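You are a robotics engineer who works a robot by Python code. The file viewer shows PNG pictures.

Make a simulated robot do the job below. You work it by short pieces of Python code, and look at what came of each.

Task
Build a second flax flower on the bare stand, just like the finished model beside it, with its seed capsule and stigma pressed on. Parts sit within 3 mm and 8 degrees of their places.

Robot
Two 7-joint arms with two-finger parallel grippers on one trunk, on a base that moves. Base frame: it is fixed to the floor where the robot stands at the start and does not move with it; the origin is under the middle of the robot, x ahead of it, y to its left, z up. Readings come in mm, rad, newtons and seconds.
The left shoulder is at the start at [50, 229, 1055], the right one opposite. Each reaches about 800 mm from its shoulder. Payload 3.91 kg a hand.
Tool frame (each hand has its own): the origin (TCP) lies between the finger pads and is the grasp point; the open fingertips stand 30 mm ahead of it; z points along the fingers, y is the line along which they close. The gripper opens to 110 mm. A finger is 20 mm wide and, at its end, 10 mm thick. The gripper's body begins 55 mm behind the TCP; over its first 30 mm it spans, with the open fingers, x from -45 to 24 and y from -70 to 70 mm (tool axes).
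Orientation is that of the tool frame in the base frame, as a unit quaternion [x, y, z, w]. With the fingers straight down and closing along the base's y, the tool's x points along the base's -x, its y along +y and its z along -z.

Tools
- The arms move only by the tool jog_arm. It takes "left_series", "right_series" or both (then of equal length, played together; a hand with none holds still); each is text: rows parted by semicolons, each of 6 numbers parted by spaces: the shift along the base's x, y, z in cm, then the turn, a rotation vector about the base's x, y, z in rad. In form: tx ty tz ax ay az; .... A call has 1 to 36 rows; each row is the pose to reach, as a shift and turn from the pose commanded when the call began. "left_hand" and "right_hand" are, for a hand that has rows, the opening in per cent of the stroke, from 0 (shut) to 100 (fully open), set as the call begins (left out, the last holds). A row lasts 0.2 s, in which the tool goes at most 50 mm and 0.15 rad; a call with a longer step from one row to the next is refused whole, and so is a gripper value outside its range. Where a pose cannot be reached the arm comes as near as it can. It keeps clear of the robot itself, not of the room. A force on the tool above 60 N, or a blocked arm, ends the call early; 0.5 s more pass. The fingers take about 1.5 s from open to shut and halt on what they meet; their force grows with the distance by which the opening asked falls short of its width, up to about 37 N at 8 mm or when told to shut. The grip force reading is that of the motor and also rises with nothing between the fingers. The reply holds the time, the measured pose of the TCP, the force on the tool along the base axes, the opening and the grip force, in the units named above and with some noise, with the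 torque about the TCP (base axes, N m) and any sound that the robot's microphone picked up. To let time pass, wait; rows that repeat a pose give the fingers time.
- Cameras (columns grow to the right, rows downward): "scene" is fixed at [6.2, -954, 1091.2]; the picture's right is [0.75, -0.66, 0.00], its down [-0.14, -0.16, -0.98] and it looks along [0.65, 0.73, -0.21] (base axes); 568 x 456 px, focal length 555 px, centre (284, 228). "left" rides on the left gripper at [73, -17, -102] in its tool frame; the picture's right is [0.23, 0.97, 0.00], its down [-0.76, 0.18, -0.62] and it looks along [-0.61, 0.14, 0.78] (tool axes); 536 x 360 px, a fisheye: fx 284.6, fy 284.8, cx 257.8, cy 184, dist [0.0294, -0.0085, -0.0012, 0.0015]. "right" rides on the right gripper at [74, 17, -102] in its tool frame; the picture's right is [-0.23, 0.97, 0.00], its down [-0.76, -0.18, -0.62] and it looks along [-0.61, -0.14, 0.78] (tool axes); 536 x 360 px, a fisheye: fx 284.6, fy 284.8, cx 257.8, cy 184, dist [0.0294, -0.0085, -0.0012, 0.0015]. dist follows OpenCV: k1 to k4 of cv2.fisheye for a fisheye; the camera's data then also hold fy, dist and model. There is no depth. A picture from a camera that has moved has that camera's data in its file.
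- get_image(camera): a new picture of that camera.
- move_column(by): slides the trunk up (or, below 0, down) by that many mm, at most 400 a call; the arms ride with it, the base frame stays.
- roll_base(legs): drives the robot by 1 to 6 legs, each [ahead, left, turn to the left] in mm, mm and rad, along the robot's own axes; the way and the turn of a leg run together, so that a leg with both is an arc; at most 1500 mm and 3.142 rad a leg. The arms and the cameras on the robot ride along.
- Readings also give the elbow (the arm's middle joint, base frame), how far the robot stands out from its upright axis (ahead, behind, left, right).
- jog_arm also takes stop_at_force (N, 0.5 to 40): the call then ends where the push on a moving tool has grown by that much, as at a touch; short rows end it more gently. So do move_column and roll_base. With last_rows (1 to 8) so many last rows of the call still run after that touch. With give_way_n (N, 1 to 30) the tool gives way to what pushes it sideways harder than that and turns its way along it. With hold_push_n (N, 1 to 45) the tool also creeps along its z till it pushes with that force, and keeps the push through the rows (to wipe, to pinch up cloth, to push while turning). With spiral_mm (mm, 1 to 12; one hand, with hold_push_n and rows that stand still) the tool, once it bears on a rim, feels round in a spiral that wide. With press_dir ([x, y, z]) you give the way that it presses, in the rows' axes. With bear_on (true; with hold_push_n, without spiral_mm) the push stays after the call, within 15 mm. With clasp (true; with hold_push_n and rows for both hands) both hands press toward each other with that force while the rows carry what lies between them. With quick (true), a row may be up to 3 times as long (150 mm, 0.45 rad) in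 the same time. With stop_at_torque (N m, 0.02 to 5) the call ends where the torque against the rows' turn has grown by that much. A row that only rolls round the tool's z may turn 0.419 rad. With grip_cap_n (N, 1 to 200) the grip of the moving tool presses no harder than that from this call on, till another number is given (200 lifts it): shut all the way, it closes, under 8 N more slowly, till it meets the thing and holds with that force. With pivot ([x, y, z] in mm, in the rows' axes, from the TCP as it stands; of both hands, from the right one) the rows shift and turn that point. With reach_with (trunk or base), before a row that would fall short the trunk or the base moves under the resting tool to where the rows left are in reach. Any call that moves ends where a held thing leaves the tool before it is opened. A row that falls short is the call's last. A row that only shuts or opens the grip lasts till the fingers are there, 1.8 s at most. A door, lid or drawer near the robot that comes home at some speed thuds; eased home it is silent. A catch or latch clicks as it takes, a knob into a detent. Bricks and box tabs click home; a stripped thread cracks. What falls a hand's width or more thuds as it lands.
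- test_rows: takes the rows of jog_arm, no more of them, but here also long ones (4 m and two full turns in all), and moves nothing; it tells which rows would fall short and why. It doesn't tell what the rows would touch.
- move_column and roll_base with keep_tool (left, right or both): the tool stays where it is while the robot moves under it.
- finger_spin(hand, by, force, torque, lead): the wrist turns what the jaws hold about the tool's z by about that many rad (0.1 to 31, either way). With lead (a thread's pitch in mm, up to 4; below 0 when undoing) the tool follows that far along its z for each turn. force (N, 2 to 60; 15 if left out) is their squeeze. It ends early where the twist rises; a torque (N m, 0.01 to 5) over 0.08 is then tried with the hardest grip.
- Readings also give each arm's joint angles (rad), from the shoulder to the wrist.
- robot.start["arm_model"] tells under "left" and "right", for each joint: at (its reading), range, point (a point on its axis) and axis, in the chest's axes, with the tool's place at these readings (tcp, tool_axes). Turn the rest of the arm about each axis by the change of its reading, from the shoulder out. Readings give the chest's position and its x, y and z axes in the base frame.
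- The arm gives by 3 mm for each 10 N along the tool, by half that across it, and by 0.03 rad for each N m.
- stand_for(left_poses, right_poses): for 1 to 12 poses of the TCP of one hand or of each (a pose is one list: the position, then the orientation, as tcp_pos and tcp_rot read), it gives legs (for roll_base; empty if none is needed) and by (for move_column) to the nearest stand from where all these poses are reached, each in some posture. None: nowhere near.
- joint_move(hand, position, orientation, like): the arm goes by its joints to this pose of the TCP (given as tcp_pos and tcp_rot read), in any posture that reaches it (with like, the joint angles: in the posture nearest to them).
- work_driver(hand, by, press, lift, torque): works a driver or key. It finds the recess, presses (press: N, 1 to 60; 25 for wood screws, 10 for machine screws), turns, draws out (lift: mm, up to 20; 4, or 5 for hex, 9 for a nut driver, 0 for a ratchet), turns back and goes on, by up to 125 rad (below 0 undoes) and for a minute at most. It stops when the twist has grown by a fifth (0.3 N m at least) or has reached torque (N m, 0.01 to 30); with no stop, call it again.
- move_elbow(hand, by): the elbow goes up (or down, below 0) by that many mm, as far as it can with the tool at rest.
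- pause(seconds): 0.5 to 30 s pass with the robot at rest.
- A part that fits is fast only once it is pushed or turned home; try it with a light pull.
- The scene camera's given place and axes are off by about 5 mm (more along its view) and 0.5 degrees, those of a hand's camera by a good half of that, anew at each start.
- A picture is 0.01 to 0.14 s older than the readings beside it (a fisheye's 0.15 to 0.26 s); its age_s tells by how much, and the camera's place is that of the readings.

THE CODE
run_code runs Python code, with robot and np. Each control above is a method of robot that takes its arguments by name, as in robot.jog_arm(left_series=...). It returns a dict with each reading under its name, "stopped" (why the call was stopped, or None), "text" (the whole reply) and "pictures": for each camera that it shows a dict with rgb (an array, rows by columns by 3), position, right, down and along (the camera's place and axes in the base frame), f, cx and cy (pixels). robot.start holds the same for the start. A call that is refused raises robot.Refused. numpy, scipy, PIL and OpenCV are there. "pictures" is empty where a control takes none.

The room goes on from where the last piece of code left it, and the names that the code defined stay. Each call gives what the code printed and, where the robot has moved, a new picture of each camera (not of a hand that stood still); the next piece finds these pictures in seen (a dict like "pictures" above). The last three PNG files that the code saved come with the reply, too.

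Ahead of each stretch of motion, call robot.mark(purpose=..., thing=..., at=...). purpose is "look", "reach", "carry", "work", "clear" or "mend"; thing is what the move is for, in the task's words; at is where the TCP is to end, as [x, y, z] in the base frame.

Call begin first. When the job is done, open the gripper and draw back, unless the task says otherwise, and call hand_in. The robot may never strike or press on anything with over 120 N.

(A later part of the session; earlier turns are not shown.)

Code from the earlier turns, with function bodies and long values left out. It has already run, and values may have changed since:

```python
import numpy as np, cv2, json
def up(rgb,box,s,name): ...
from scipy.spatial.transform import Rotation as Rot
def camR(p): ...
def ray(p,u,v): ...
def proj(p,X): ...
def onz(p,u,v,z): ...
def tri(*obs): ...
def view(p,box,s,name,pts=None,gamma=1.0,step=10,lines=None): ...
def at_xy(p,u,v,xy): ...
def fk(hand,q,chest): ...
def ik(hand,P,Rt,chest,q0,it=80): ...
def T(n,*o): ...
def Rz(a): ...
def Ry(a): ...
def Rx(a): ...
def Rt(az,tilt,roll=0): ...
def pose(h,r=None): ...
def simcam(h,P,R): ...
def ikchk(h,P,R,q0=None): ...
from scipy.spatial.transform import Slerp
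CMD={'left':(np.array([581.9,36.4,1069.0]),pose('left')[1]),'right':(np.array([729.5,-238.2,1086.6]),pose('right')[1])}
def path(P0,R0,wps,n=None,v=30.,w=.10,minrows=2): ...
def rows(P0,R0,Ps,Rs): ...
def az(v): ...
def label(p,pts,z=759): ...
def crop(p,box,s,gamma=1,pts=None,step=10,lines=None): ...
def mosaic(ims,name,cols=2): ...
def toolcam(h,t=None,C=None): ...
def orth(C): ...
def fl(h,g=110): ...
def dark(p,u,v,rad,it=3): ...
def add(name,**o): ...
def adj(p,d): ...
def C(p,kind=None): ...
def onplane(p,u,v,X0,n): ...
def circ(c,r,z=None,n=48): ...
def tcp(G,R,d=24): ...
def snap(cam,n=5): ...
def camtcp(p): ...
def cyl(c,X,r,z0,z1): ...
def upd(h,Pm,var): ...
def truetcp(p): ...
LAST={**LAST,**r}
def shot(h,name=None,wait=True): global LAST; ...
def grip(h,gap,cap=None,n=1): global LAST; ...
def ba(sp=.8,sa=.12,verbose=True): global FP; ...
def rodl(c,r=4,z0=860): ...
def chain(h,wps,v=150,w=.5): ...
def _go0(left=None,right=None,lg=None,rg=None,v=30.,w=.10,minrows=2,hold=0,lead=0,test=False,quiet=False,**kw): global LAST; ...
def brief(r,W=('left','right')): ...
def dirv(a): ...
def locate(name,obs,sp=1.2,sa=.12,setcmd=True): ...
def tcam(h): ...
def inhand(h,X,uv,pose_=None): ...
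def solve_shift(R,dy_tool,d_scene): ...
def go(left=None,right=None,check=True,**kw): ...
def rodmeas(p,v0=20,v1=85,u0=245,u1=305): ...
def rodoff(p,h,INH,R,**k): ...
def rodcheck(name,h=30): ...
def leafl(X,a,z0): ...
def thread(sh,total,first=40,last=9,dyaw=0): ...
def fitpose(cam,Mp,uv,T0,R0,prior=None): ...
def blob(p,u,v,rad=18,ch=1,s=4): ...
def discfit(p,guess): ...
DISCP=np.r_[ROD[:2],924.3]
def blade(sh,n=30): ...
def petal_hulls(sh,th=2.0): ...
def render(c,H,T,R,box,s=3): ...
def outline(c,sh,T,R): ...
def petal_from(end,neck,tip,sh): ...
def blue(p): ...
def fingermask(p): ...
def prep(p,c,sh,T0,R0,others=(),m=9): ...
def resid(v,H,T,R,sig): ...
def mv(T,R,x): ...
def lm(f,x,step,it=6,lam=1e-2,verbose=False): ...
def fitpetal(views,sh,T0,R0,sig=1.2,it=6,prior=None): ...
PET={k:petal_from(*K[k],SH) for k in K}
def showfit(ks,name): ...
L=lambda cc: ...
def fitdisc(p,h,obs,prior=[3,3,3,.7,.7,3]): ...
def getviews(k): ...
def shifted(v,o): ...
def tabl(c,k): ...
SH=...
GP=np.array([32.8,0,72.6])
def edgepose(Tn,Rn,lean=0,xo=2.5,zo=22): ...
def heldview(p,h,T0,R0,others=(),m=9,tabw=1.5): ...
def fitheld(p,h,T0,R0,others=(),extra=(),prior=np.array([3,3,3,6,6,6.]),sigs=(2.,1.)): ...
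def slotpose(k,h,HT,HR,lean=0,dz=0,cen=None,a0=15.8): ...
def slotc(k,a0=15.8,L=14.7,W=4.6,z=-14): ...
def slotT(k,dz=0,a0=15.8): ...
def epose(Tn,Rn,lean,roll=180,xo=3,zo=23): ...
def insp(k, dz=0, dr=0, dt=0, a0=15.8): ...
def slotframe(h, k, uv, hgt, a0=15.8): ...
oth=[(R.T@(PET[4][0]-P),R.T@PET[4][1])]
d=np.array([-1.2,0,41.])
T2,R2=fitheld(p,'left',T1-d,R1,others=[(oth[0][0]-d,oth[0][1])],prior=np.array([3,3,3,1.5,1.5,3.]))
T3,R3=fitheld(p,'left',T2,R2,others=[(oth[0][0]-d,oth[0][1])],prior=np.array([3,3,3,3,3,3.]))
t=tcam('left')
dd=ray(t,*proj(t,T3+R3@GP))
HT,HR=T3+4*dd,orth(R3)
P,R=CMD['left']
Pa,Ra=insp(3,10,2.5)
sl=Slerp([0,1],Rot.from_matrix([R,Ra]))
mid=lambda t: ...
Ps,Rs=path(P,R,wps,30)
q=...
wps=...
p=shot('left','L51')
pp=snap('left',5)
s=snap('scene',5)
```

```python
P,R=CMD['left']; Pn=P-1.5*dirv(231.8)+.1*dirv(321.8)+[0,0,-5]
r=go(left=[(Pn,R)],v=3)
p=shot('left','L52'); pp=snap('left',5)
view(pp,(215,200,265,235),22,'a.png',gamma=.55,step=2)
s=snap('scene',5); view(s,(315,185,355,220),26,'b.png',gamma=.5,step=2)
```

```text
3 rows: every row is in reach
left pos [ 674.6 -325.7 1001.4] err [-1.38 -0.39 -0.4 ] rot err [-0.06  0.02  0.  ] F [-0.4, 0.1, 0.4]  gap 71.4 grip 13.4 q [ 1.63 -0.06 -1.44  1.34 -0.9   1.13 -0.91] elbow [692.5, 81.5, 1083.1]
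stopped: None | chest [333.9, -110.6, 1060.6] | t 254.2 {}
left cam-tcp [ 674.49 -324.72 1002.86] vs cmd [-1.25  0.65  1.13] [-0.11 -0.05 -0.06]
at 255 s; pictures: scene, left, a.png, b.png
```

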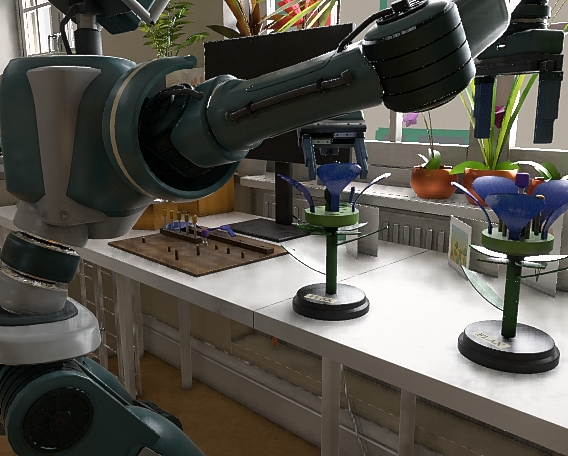

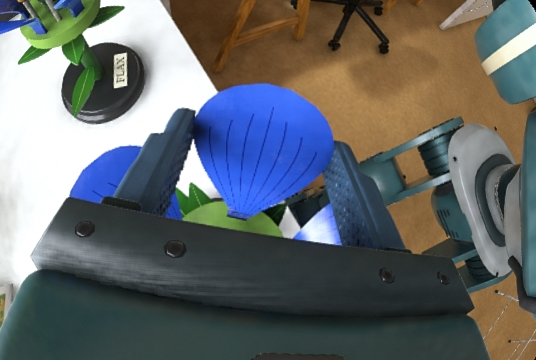

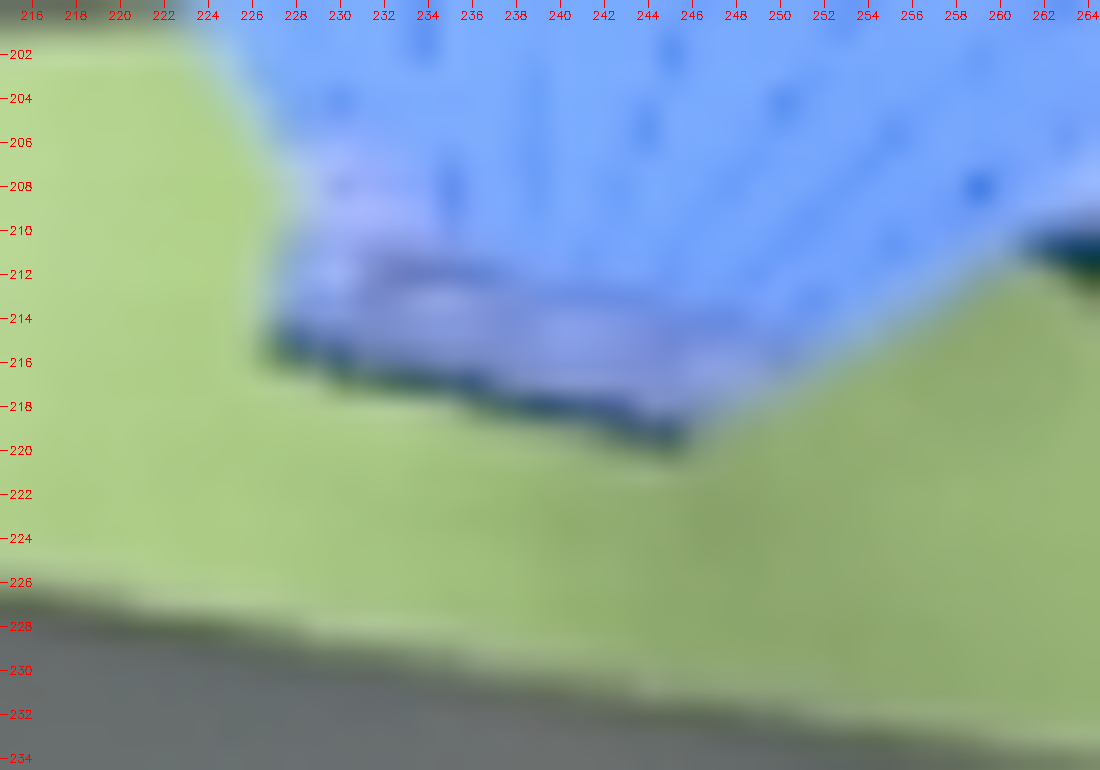

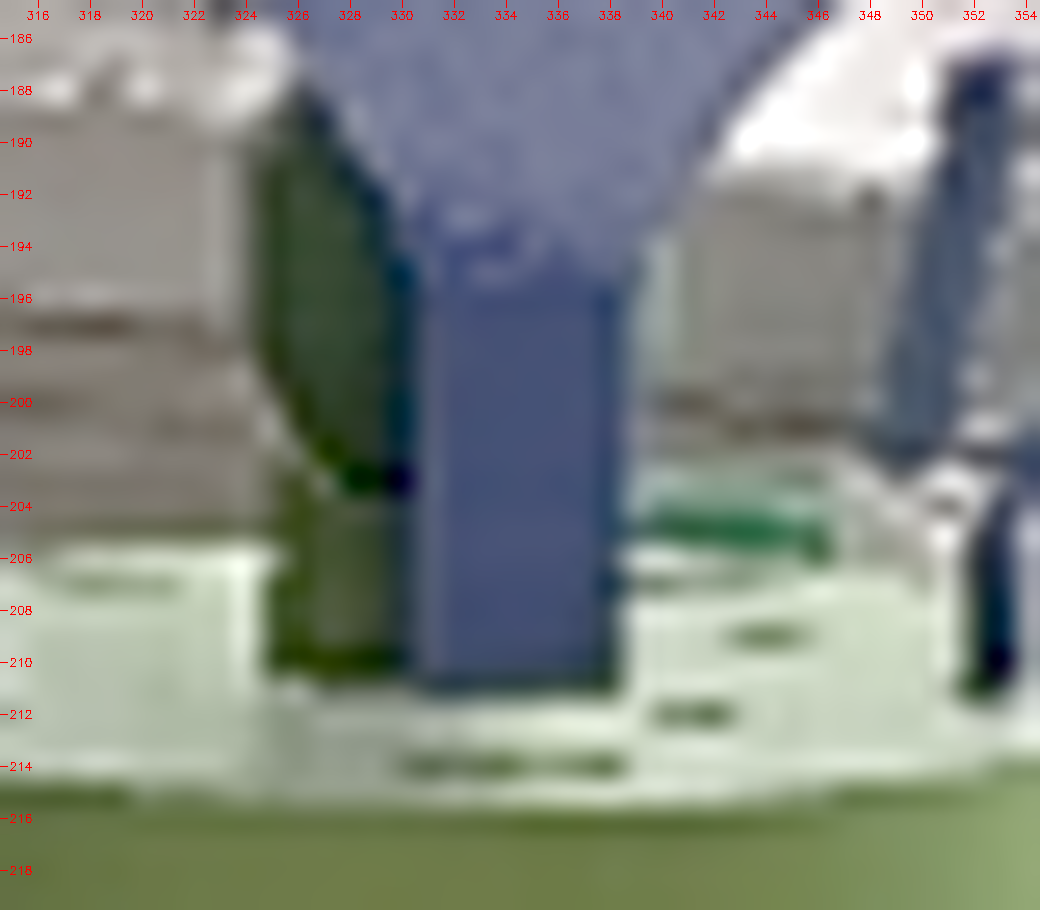

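```python
P,R=CMD['left']; z0=P[2]; Pn=P+.15*dirv(231.8)
r=go(left=[(Pn+[0,0,-1],R),(Pn+[0,0,-22.5],R)],v=1.4,stop_at_force=2.0)
print(z0-CMD['left'][0][2])
p=shot('left','L53'); print(LAST['left_mean force'])
view(p,(130,70,400,250),4,'a.png',gamma=.8,step=10,lines=[outline(tcam('left'),SH,T3,R3)])
s=snap('scene',5); view(s,(265,130,405,240),8,'b.png',gamma=.7)
```

```text
19 rows: every row is in reach
left pos [ 675.8 -326.1  980. ] err [ 0.15 -0.61  0.77] rot err [-0.01 -0.08  0.03] F [-0.6, -1.1, 0.5]  gap 71.4 grip 13.5 q [ 1.6  -0.06 -1.46  1.35 -0.92  1.1  -0.93] elbow [692.2, 81.6, 1069.6]
stopped: None | chest [333.8, -110.6, 1060.6] | t 258.7 {}
22.383372669956998
left cam-tcp [ 675.41 -326.14  979.93] vs cmd [-0.27 -0.56  0.58] [-0.27  0.01  0.07]
[-0.42, -0.67, 1.93]
at 259 s; pictures: scene, left, a.png, b.png
```

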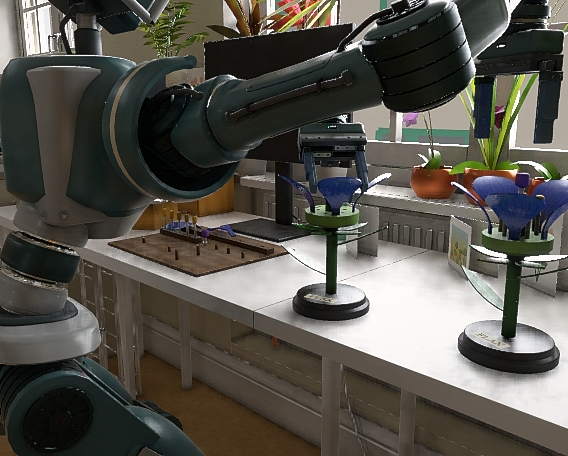

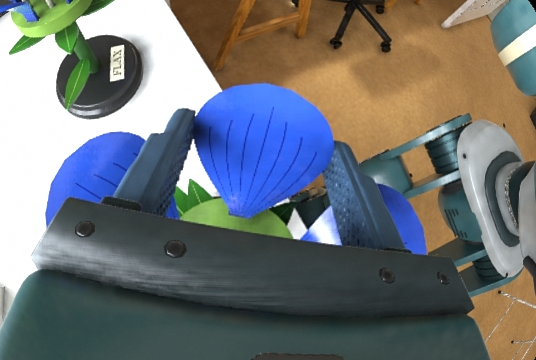

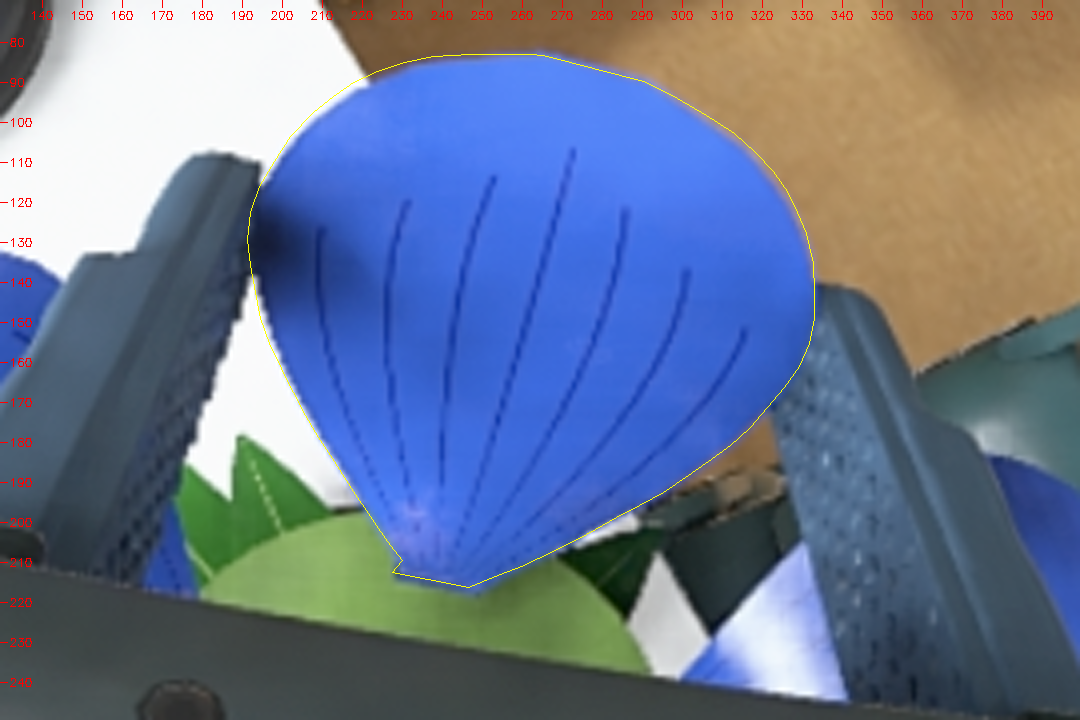

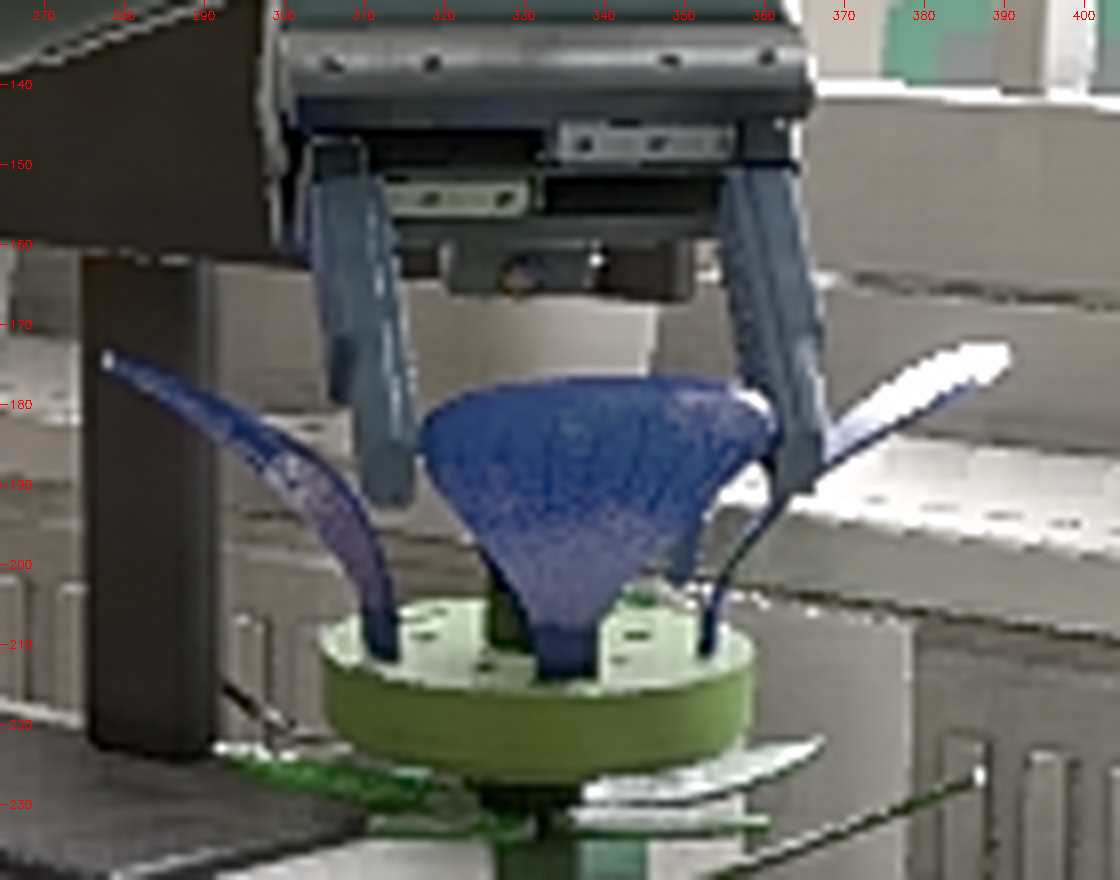

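```python
def tabpose(Tn,Rn,tipz=746.,short=2.):
    nk=Tn+Rn@[0,0,26.3]; y=Rn[:,1].copy(); y[2]=0; y/=np.linalg.norm(y); a=az(np.cross(y,[0,0,1]))
    R=Rt(a,0); P=nk-dirv(a)*(10+short); P[2]=tipz+30; return P,R
G4,RG4=tabpose(*PET[4]); print(G4,RG4.round(2))
LT,LR=RG4.T@(PET[4][0]-G4),RG4.T@PET[4][1]; print(LT,LR)
def present(neck,a):
    Rp=Rz(a); Tp=np.array(neck,float)-[0,0,26.3]; R=Rp@LR.T; return (Tp-R@LT,R),(Tp,Rp)
P,R=CMD['left']; A4=G4+[0,0,45]
sl=Slerp([0,1],Rot.from_matrix([R,RG4])); mid=lambda t:sl(t).as_matrix()
w4=[(P+[0,0,26]-R[:,2]*6,R),(P+[16,24,52],R),(np.array([760,-170,1040.]),mid(.2)),(np.array([840,60,950.]),mid(.75)),(A4+[-4,-24,48],RG4),(A4,RG4)]
for nk,a in(((790,-70,880),10),((790,-90,880),0),((790,-70,880),-10)):
    (Pl,Rl),(Tp,Rp)=present(nk,a); sl2=Slerp([0,1],Rot.from_matrix([RG4,Rl]))
    print(nk,a,Pl.round(0),chain('left',w4+[(G4,RG4),(G4+[0,0,60],RG4),(np.array([840,100,890.]),sl2(.55).as_matrix()),(Pl,Rl),(Pl-Rl[:,2]*50,Rl)]))
    Pr,Rr=edgepose(Tp,Rp,0); Ir=slotT(0); Pi,Ri=edgepose(*Ir,0)
    print(Pr.round(0),chain('right',[(np.array([790,-300,1070.]),Rt(-10,0)),(Pr+[0,0,50],Rr),(Pr,Rr),(Pr+[10,-30,60],Rr),(Pi+[5,10,40],Ri),(Pi,Ri),(Pi+[0,0,50],Ri)]))
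    q,e,an,el=ikchk('left',Pl,Rl,[1.8,.6,-1.8,1.9,-1.8,.6,1.0]); print(q.round(2),e,el.round(0)); q,e,an,el=ikchk('right',Pr,Rr); print(q.round(2),e,el.round(0))
```

```text
[883.68 260.91 776.  ] [[ 0.01 -1.    0.  ]
 [-1.   -0.01  0.  ]
 [ 0.    0.   -1.  ]]
[10.13 -0.43 31.67] [[-0.54 -0.   -0.84]
 [-0.03  1.    0.02]
 [ 0.84  0.03 -0.54]]
(790, -70, 880) 10 [769. -74. 879.] every row is in reach
[825. -64. 948.] right hand would fall short: row 13, 14, 15, 16, 17, 18, 19, 20, 21, 22, 23, 24, 25, 26, 27, 28, 29, 30, 31, 32, 33, 34, 35, 36 (row 13: the arm would meet the other arm; short by 12.0 mm and 0.017 rad; the last pose is in reach with the trunk moved by -150.0 mm; with reach_with the robot looks for a place from which the rows are in reach)
[ 2.16 -0.1  -2.31  2.13 -2.16  1.37 -0.58] 0.0 [ 646.   72. 1220.]
[ 1.97 -0.   -1.92  1.2  -1.07  1.42 -2.22] 0.0 [ 672. -320. 1175.]
(790, -90, 880) 0 [769. -91. 879.] every row is in reach
[825. -90. 948.] right hand would fall short: row 14, 15, 16, 17, 18, 19, 20, 21, 22, 23, 24, 25, 26, 27, 28, 29, 30, 31, 32, 33, 34, 35, 36 (row 14: the arm would meet the other arm; short by 25.0 mm and 0.017 rad; the last pose is in reach with the trunk moved by -150.0 mm; with reach_with the robot looks for a place from which the rows are in reach)
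[ 2.18 -0.09 -2.34  2.17 -2.31  1.29 -0.62] 0.0 [ 644.   77. 1225.]
[ 1.99  0.07 -1.94  1.28 -1.06  1.4  -2.06] 0.0 [ 670. -344. 1181.]
(790, -70, 880) -10 [769. -67. 879.] every row is in reach
[825. -76. 948.] right hand would fall short: row 13, 14, 15, 16, 17, 18, 19, 20, 21, 22, 23, 24, 25, 26, 27, 28, 29, 30, 31, 32, 33, 34, 35, 36 (row 13: the arm would meet the other arm; short by 4.0 mm and 0.0 rad; the last pose is in reach with the trunk moved by -150.0 mm; with reach_with the robot looks for a place from which the rows are in reach)
[ 2.17  0.08 -2.41  2.28 -2.57  1.21 -0.68] 0.0 [ 648.  129. 1224.]
[ 1.99  0.03 -1.95  1.24 -1.04  1.39 -1.89] 0.0 [ 670. -330. 1181.]
at 259 s; pictures: scene
```

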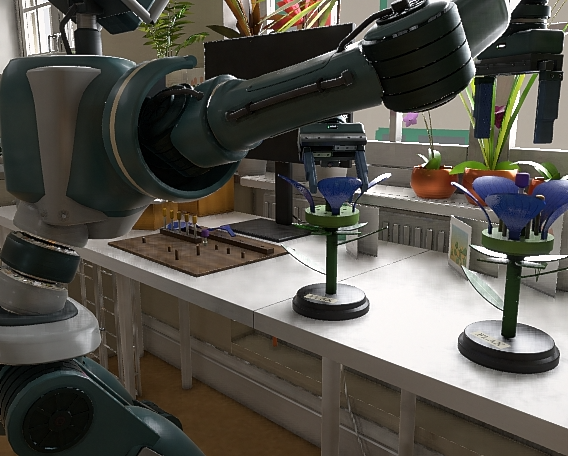

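```python
P,R=CMD['left']
robot.mark(purpose='clear',thing='third petal, seated in its slot',at=[float(x) for x in P+[0,0,45]])
grip('left',79)
r=go(left=w4[:1]+[(P+[6,8,42],R)],v=14)
robot.mark(purpose='reach',thing='tab of the fourth petal on the board',at=[float(x) for x in G4])
r=go(left=[(P+[22,34,56],R)]+w4[2:],v=30,w=.08,lg=32)
p=shot('left','L54')
s=snap('scene',5); view(s,(260,150,400,240),7,'b.png',gamma=.7)
P,R=truetcp(p)
T0=R.T@(PET[4][0]-P); R0=R.T@PET[4][1]
view(p,(140,40,400,250),4,'a.png',gamma=.8,step=10,lines=[outline(tcam('left'),SH,T0,R0)])
```

```text
left pos [ 675.6 -326.5  979.5] err [-0.08 -0.92  0.15] rot err [-0.01 -0.08  0.03] F [0.1, 0.9, -0.1] [-0.36, -0.4, 1.07] gap 79.3 grip 0.1 q [ 1.59 -0.06 -1.46  1.35 -0.92  1.1  -0.93] elbow [691.9, 80.6, 1069.0]
right pos [ 722.7 -591.9 1076.7] err [2.7 0.1 0.7] rot err [ 0.    0.   -0.29] F [0.3, 0.3, -0.1] [-0.16, -0.05, 0.09] gap 109.9 grip 0.0 q [ 2.49  1.3  -2.03  1.53 -1.36  2.01 -2.48] elbow [454.5, -632.0, 1133.1]
stopped: None | chest [333.8, -110.6, 1060.5] | t 259.9 {}
5 rows: every row is in reach
left pos [ 681.5 -316.8 1021.5] err [-0.18  0.78  0.15] rot err [-0.01 -0.08  0.03] F [-0.5, 0.3, 0.3]  gap 79.3 grip 0.0 q [ 1.66 -0.05 -1.4   1.33 -0.88  1.17 -0.91] elbow [692.1, 86.1, 1090.7]
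stopped: None | chest [333.9, -110.6, 1060.6] | t 261.3 {}
27 rows: every row is in reach
left pos [884.1 261.5 820.1] err [ 0.42  0.59 -0.9 ] rot err [0.08 0.08 0.07] F [-0.7, -0.3, 0.4]  gap 32.5 grip 0.0 q [ 1.6   0.86 -1.8   1.22 -1.48  1.39 -1.22] elbow [597.6, 341.0, 1062.6]
stopped: None | chest [334.7, -110.5, 1062.8] | t 267.0 {}
left cam-tcp [883.45 259.46 821.33] vs cmd [-0.28 -1.52  0.45] [-0.05 -0.02  0.02]
at 268 s; pictures: scene, left, b.png, a.png
```

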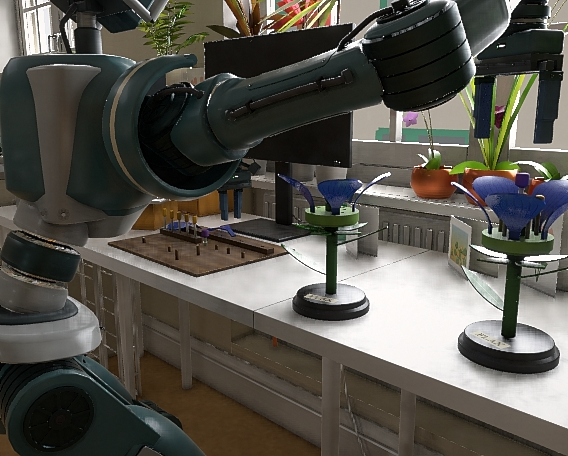

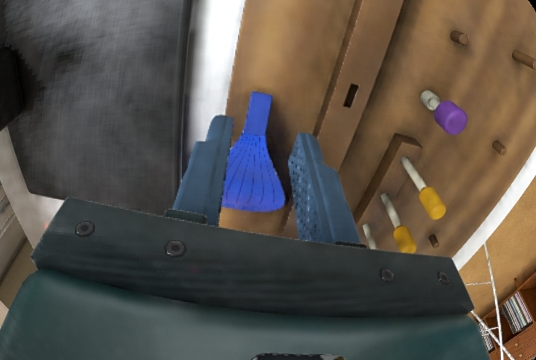

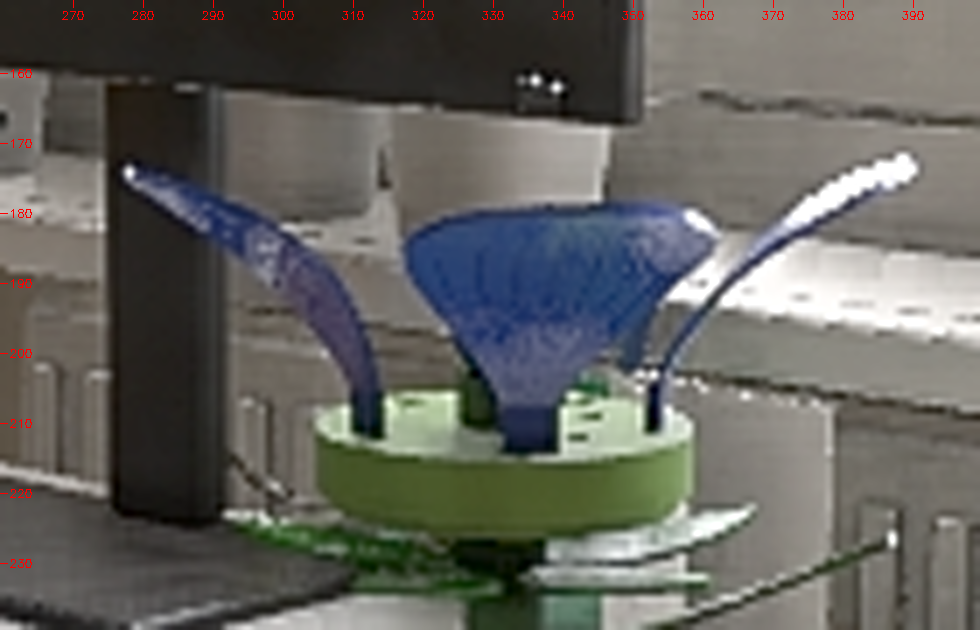

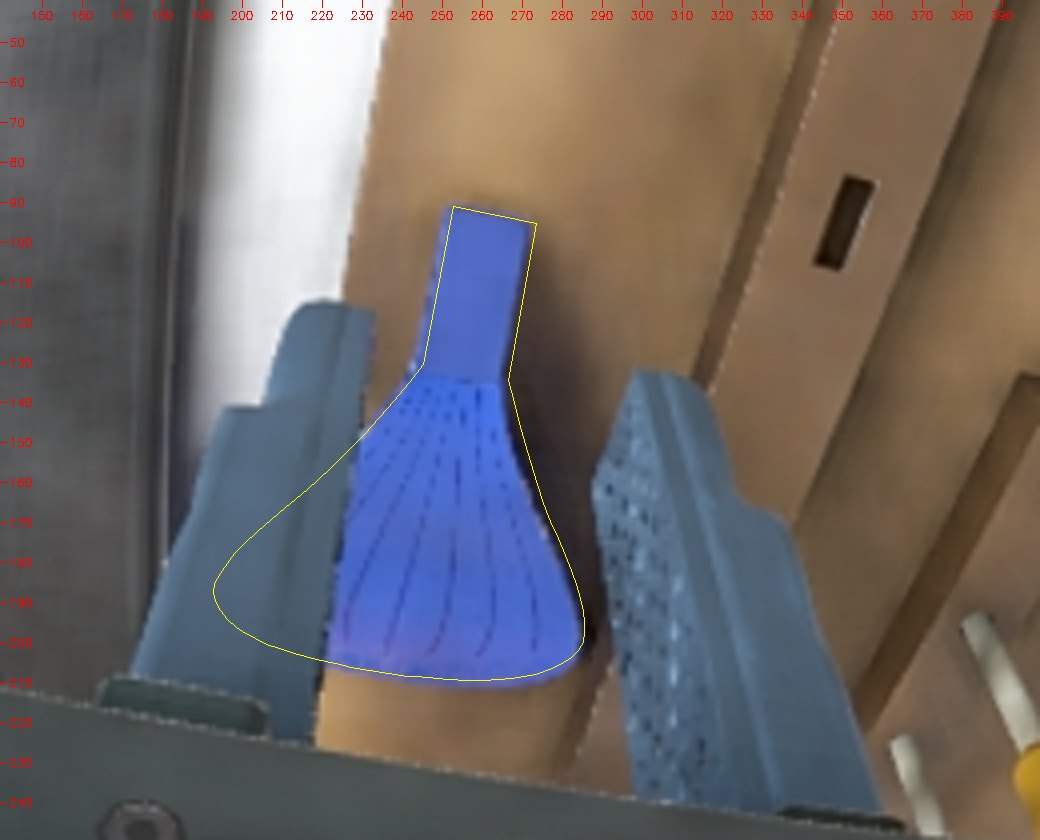

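```python
c=C(p)
for nm,uv,z in(('end L',(251,90.8),745.3),('end R',(271.7,95.2),745.3),('neck L',(243.7,131.5),759.8),('neck R',(264.6,135.7),759.8)):
    X=onz(c,*uv,z); print(nm,X,R.T@(X-P))
print(T0,T0+R0@[0,0,26.3])
```

```text
end L [892.46 250.72 745.3 ] [ 8.8  -8.87 76.04]
end R [878.76 250.41 745.3 ] [ 8.92  4.84 76.04]
neck L [891.54 273.4  759.8 ] [-13.88  -8.25  61.52]
neck R [877.84 273.15 759.8 ] [-13.81   5.45  61.52]
[ 8.62 -0.65 77.01] [-13.49  -0.23  62.78]
at 268 s; pictures: none, as the robot has not moved
```

```python
P,R=CMD['left']; d=np.array([-1.5,-1.8,45.]); Pn=P+R@d
r=go(left=[(P+R@[-1.5,-1.8,15],R),(Pn,R)],v=8,stop_at_force=4)
p=shot('left','L55')
c=C(p); P,R=truetcp(p)
t=tcam('left')
fl_=[proj(t,np.array([[-10,s*16.2,30],[10,s*16.2,30],[10,s*16.2,5]])) for s in(-1,1)]
view(p,(180,80,340,240),6,'a.png',gamma=.8,step=10,lines=fl_)
```

```text
8 rows: every row is in reach
left pos [886.4 261.5 776.1] err [ 0.89 -1.01  0.22] rot err [0.   0.   0.07] F [-0.2, -0.2, -0.3]  gap 32.5 grip 0.0 q [ 1.52  0.83 -1.84  1.16 -1.48  1.28 -1.24] elbow [606.2, 333.9, 1047.8]
stopped: None | chest [333.9, -110.6, 1064.5] | t 269.9 {}
left cam-tcp [885.34 261.1  776.14] vs cmd [-0.29 -1.28  0.23] [-0.03 -0.06  0.02]
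at 270 s; pictures: scene, left, a.png
```

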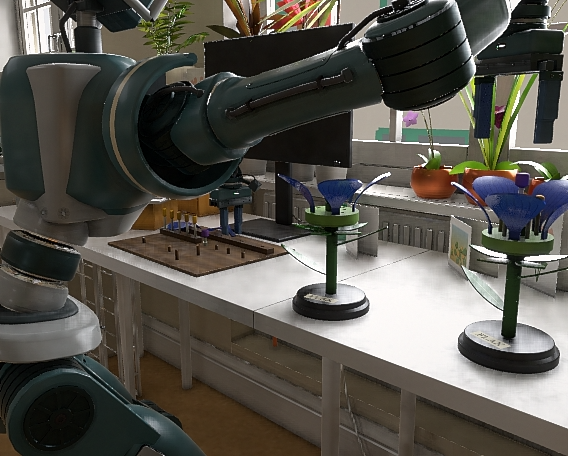

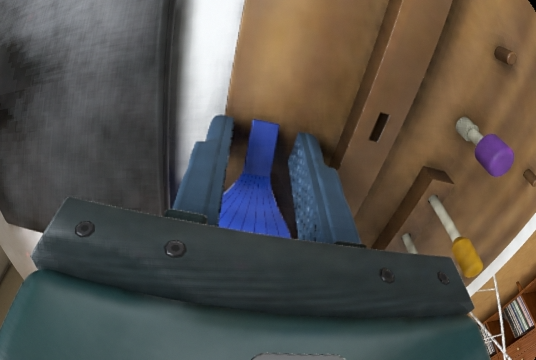

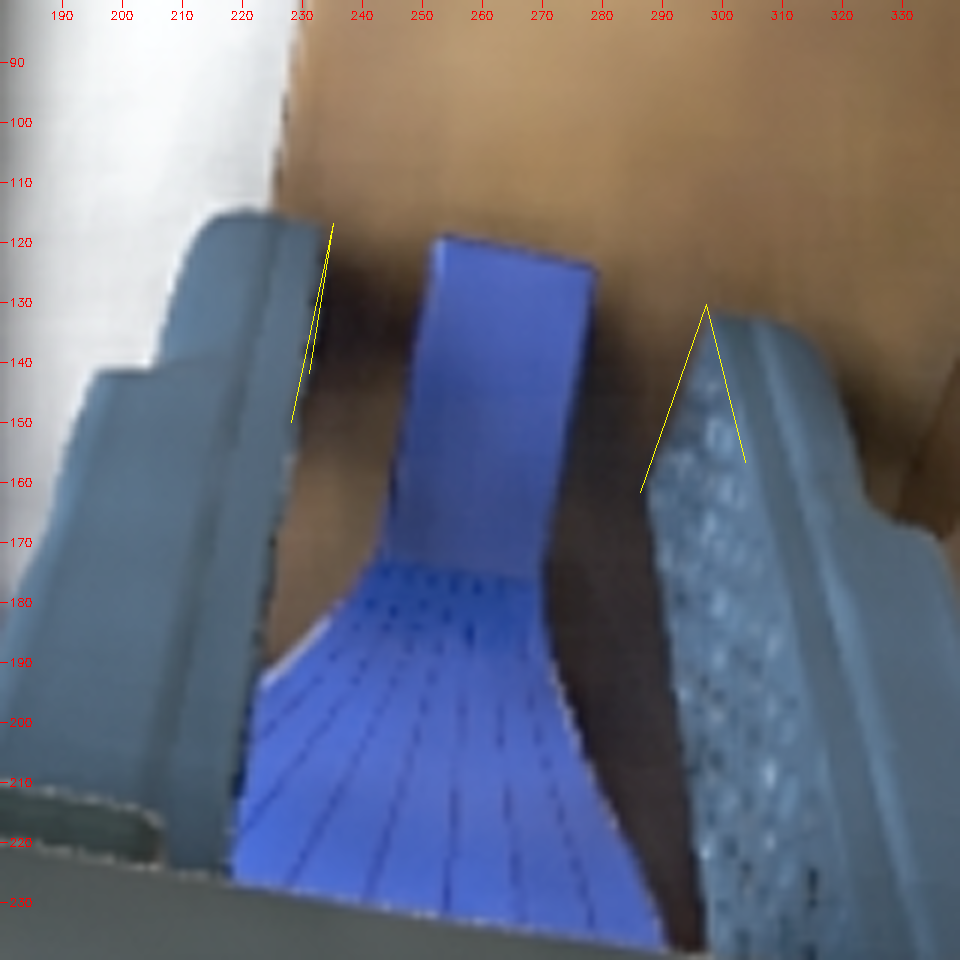

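```python
for nm,uv,z in(('end L',(252.6,118.8),745.3),('end R',(278.8,124.3),745.3),('neck L',(243.3,173),759.8),('neck R',(270,177),759.8)):
    X=onz(c,*uv,z); x=R.T@(X-P); print(nm,X,x)
assert x[0]<-10.3
grip('left',0,cap=15)
p=shot('left','L56')
view(p,(180,80,340,240),6,'a.png',gamma=.8,step=10)
```

```text
end L [892.9  250.71 745.3 ] [10.47 -7.39 30.86]
end R [879.27 250.44 745.3 ] [10.56  6.24 30.84]
neck L [891.84 274.35 759.8 ] [-13.17  -6.66  16.34]
neck R [878.07 273.5  759.8 ] [-12.51   7.12  16.33]
left pos [886.3 261.3 776.1] err [ 0.67 -1.08  0.19] rot err [0.   0.   0.07] F [-0.2, -0.2, 0.8] [-0.08, -0.13, -0.03] gap 13.1 grip 14.4 q [ 1.52  0.83 -1.84  1.16 -1.48  1.28 -1.24] elbow [606.2, 333.9, 1047.8]
right pos [ 722.8 -591.9 1076.7] err [2.8 0.1 0.7] rot err [-0.02 -0.11 -0.18] F [0.2, 0.1, 0.3] [-0.29, 0.13, -0.19] gap 109.9 grip 0.0 q [ 2.48  1.31 -2.03  1.54 -1.36  2.   -2.48] elbow [450.0, -635.6, 1136.1]
stopped: None | chest [334.0, -110.6, 1064.5] | t 272.0 {}
left cam-tcp [885.34 261.1  776.05] vs cmd [-0.29 -1.28  0.14] [-0.03 -0.06  0.02]
at 273 s; pictures: scene, left, a.png
```

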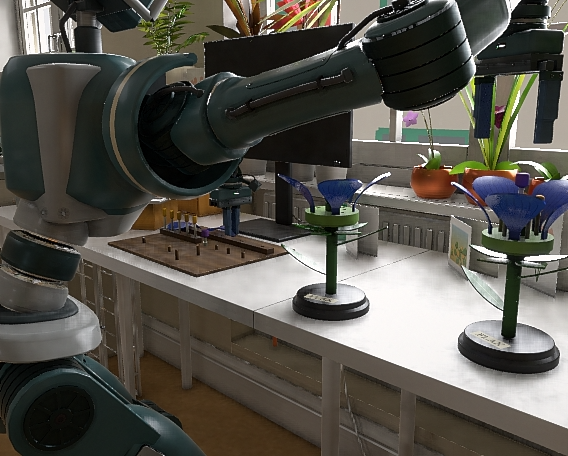

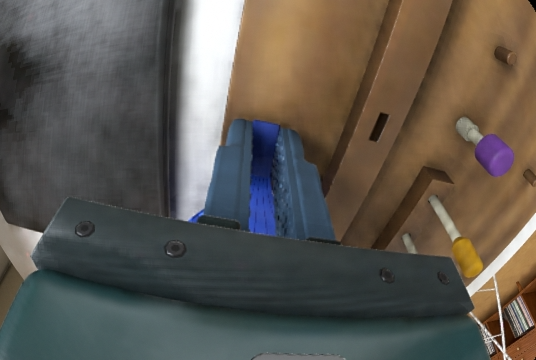

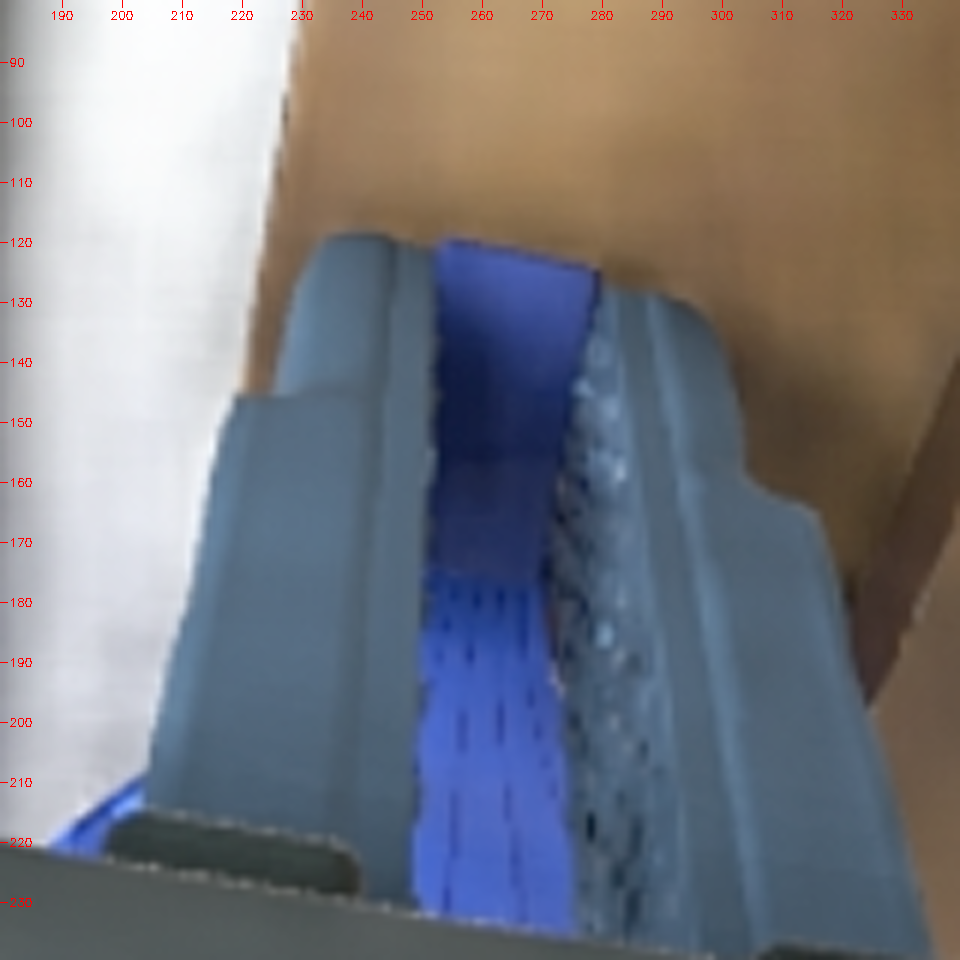

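```python
inc=np.radians(32.7); LR=np.array([[-np.sin(inc),0,-np.cos(inc)],[0,1,0],[np.cos(inc),0,-np.sin(inc)]]); LT=np.array([9.3,0,31.8])
print(np.linalg.det(LR),LT+LR@[0,0,26.3])
(Pl,Rl),(Tp,Rp)=present((800,-70,880),-12)
P,R=CMD['left']; sl2=Slerp([0,1],Rot.from_matrix([R,Rl])); m2=lambda t:sl2(t).as_matrix()
wl=[(P+[0,0,22],R),(P+[-6,-14,65],R),(np.array([835,100,875.]),m2(.55)),(Pl,Rl)]
Pr,Rr=edgepose(Tp,Rp,0); Ar=Pr+[0,0,48]
wr=[(np.array([775,-400,1076.]),Rt(-20,0)),(np.array([820,-200,1060.]),Rt(-14,0)),(Ar,Rr)]
print(go(left=wl,right=wr,v=21,w=.075,test=True))
n=32
Ls=path(P,R,wl,n,21,.075); Rs_=path(*CMD['right'],wr,n,21,.075)
for i in range(0,n,2):
    a,b=Ls[0][i],Ls[1][i]; g=a+b@(LT+LR@GP); tip=a+b@(LT+LR@[54.7,0,86.7])
    print(a.round(0),'GP',g.round(0),'tip',tip.round(0),'right tips',(Rs_[0][i]+[0,0,-30]).round(0))
```

```text
1.0 [-12.83   0.    17.59]
34 rows: every row is in reach
every row is in reach
[886. 262. 788.] GP [885. 332. 767.] tip [884. 356. 757.] right tips [ 723. -582. 1046.]
[884. 259. 817.] GP [883. 329. 797.] tip [883. 353. 786.] right tips [ 730. -559. 1046.]
[879. 247. 842.] GP [879. 316. 822.] tip [879. 340. 811.] right tips [ 739. -532. 1046.]
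[874. 233. 850.] GP [883. 303. 834.] tip [886. 327. 825.] right tips [ 748. -500. 1046.]
[868. 215. 858.] GP [887. 284. 846.] tip [893. 308. 838.] right tips [ 758. -466. 1046.]
[863. 195. 864.] GP [890. 262. 858.] tip [900. 285. 852.] right tips [ 768. -429. 1046.]
[856. 172. 868.] GP [892. 235. 868.] tip [906. 256. 865.] right tips [ 778. -390. 1046.]
[849. 147. 872.] GP [893. 204. 878.] tip [910. 224. 877.] right tips [ 788. -349. 1045.]
[841. 121. 874.] GP [893. 171. 888.] tip [912. 188. 889.] right tips [ 798. -308. 1042.]
[833.  95. 875.] GP [889. 136. 896.] tip [911. 150. 900.] right tips [ 807. -268. 1039.]
[824.  67. 876.] GP [884.  99. 903.] tip [906. 110. 909.] right tips [ 815. -229. 1034.]
[815.  40. 877.] GP [876.  62. 910.] tip [899.  70. 918.] right tips [ 821. -193. 1029.]
[806.  12. 878.] GP [866.  26. 915.] tip [890.  30. 926.] right tips [ 826. -160. 1018.]
[797. -13. 878.] GP [856.  -9. 920.] tip [879.  -7. 932.] right tips [ 829. -132. 1003.]
[789. -37. 879.] GP [846. -40. 923.] tip [868. -41. 936.] right tips [ 832. -106.  987.]
[782. -57. 879.] GP [836. -66. 925.] tip [858. -69. 939.] right tips [834. -86. 972.]
at 273 s; pictures: scene
```

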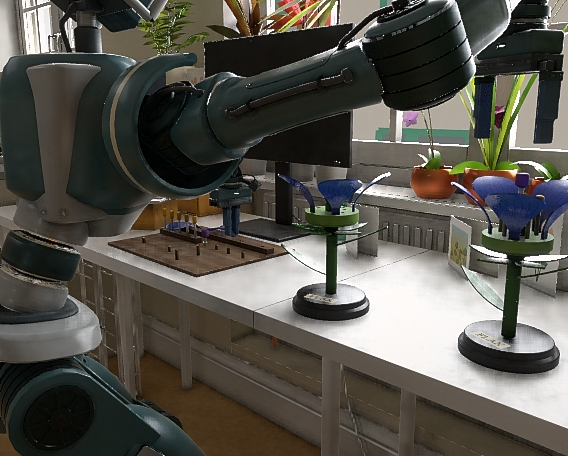

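```python
robot.mark(purpose='carry',thing='fourth petal, turned upright for the right hand to take',at=[float(x) for x in Pl])
r=go(left=wl,right=wr,v=21,w=.075,rg=88)
p=shot('right','R20'); pl=shot('left','L57',wait=False)
s=snap('scene',5)
Pq,Rq=CMD['left']; Tp,Rp=Pq+Rq@LT,Rq@LR
P,R=CMD['right']; T0,R0=R.T@(Tp-P),R.T@Rp
view(p,(150,0,380,200),5,'a.png',gamma=.8,step=10,lines=[outline(tcam('right'),SH,T0,R0)])
view(s,(220,110,360,240),7,'b.png',gamma=.7,lines=[outline(C(s),SH,Tp,Rp)])
```

```text
34 rows: every row is in reach
left pos [777.2 -65.7 879.3] err [-1.54 -0.22  0.59] rot err [-0.02  0.1   0.08] F [-0.4, -0.3, 0.2]  gap 13.1 grip 14.1 q [ 1.74  0.45 -2.05  2.27 -2.74  1.38 -1.21] elbow [665.4, 238.0, 1103.3]
right pos [837.  -76.3 995.9] err [ 2.47  1.04 -0.4 ] rot err [-0.02 -0.23 -0.29] F [0.3, -0.1, -0.4]  gap 88.0 grip 0.0 q [ 2.03  0.01 -1.89  1.13 -1.03  1.51 -1.9 ] elbow [667.4, -322.5, 1194.0]
stopped: None | chest [335.2, -111.8, 1062.1] | t 279.8 {}
right cam-tcp [835.25 -76.33 995.27] vs cmd [-0.24  0.61 -0.87] [-0.24 -0.28 -0.19]
left cam-tcp [776.76 -64.42 878.36] vs cmd [-1.79  1.08 -0.42] [0.02 0.11 0.02]
at 280 s; pictures: scene, right, left, a.png, b.png
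```

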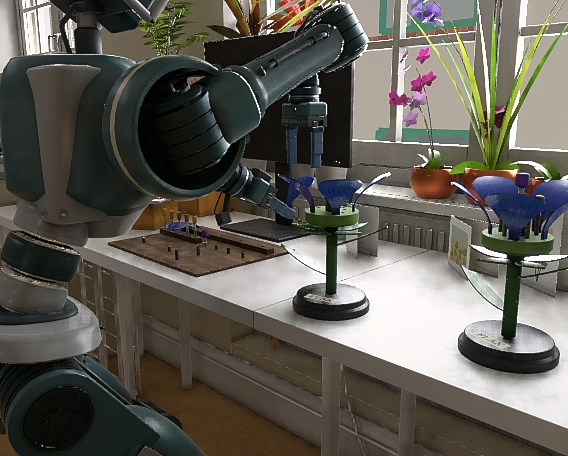

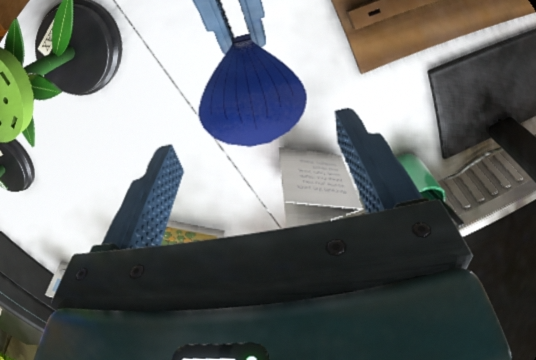

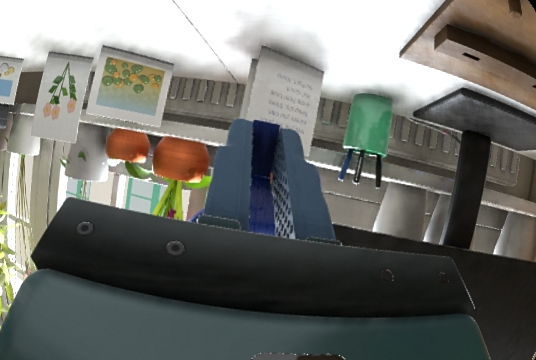

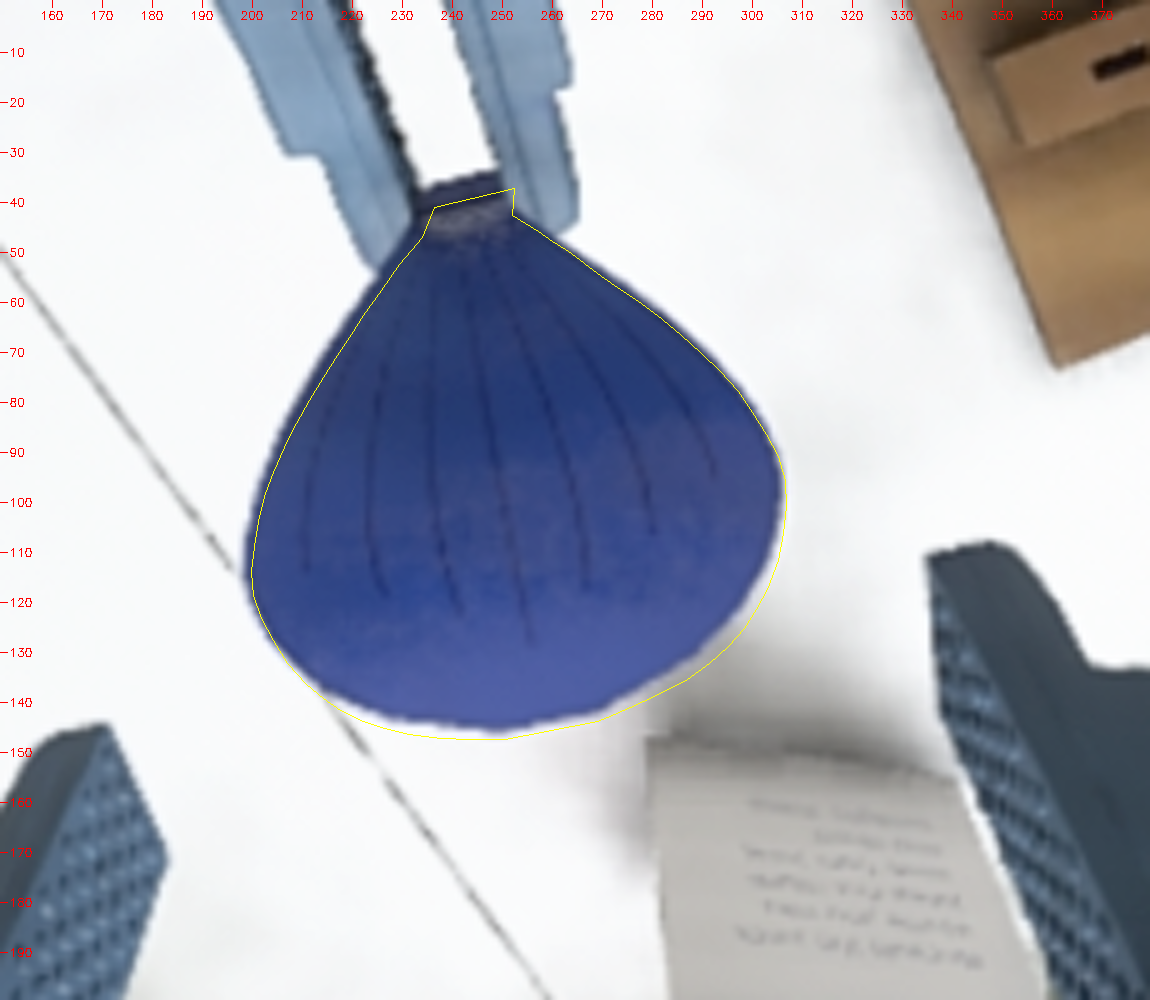

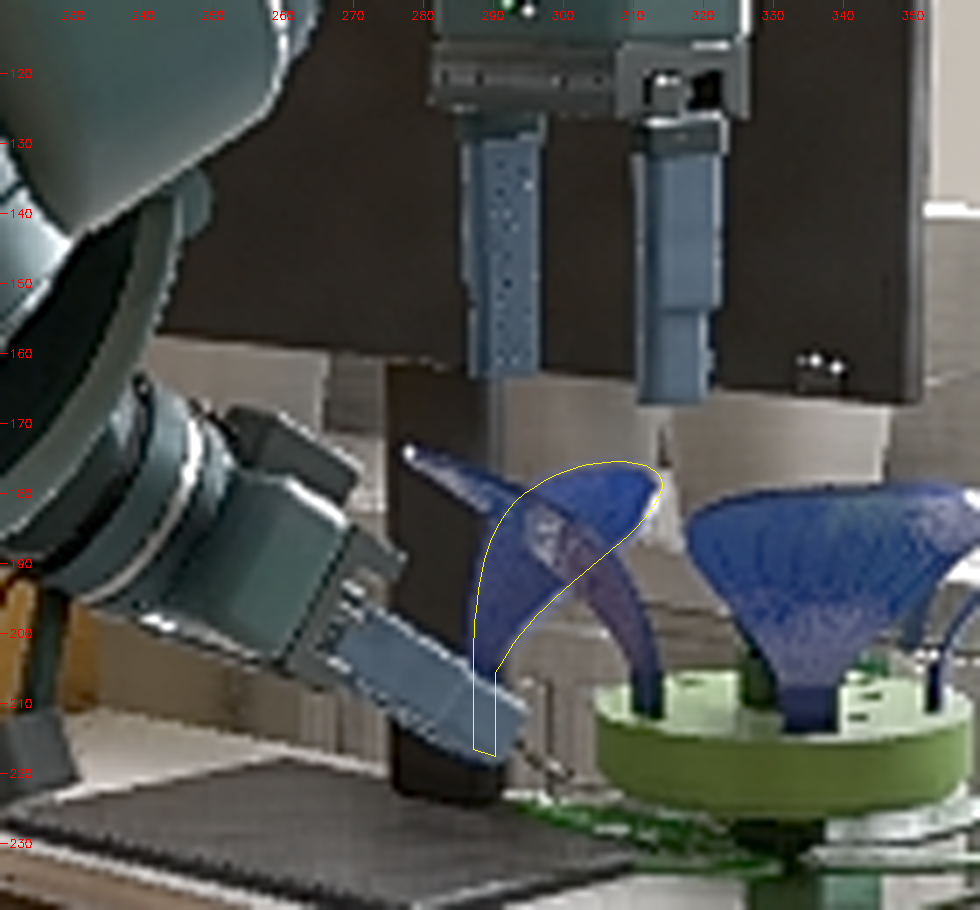

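```python
t=tcam('right')
for uv in((171.3,144.5),(334.5,110.5)):
    d=ray(t,*uv); print(t['position']+d*(30-t['position'][2])/d[2])
T1,R1=fitheld(p,'right',T0,R0,prior=np.array([4,4,.5,1.,1.,3.]))
print('GP tool',T0+R0@GP,T1+R1@GP,R1)
view(p,(180,20,330,160),6,'a.png',gamma=.8,step=10,lines=[outline(tcam('right'),SH,T1,R1)])
```

```text
[  9.07 -44.89  30.  ]
[ 9.03 44.77 30.  ]
held fit [ 1.55 -0.66  0.69 -1.33  0.99 -1.31] 82.4
held fit [-0.28 -0.23  0.56  0.13  0.1  -0.42] 218.5
GP tool [ 3.54 -0.66 69.77] [ 4.47 -1.38 71.37] [[-1.    0.03 -0.02]
 [ 0.03  1.   -0.02]
 [ 0.02 -0.02 -1.  ]]
at 280 s; pictures: a.png
```

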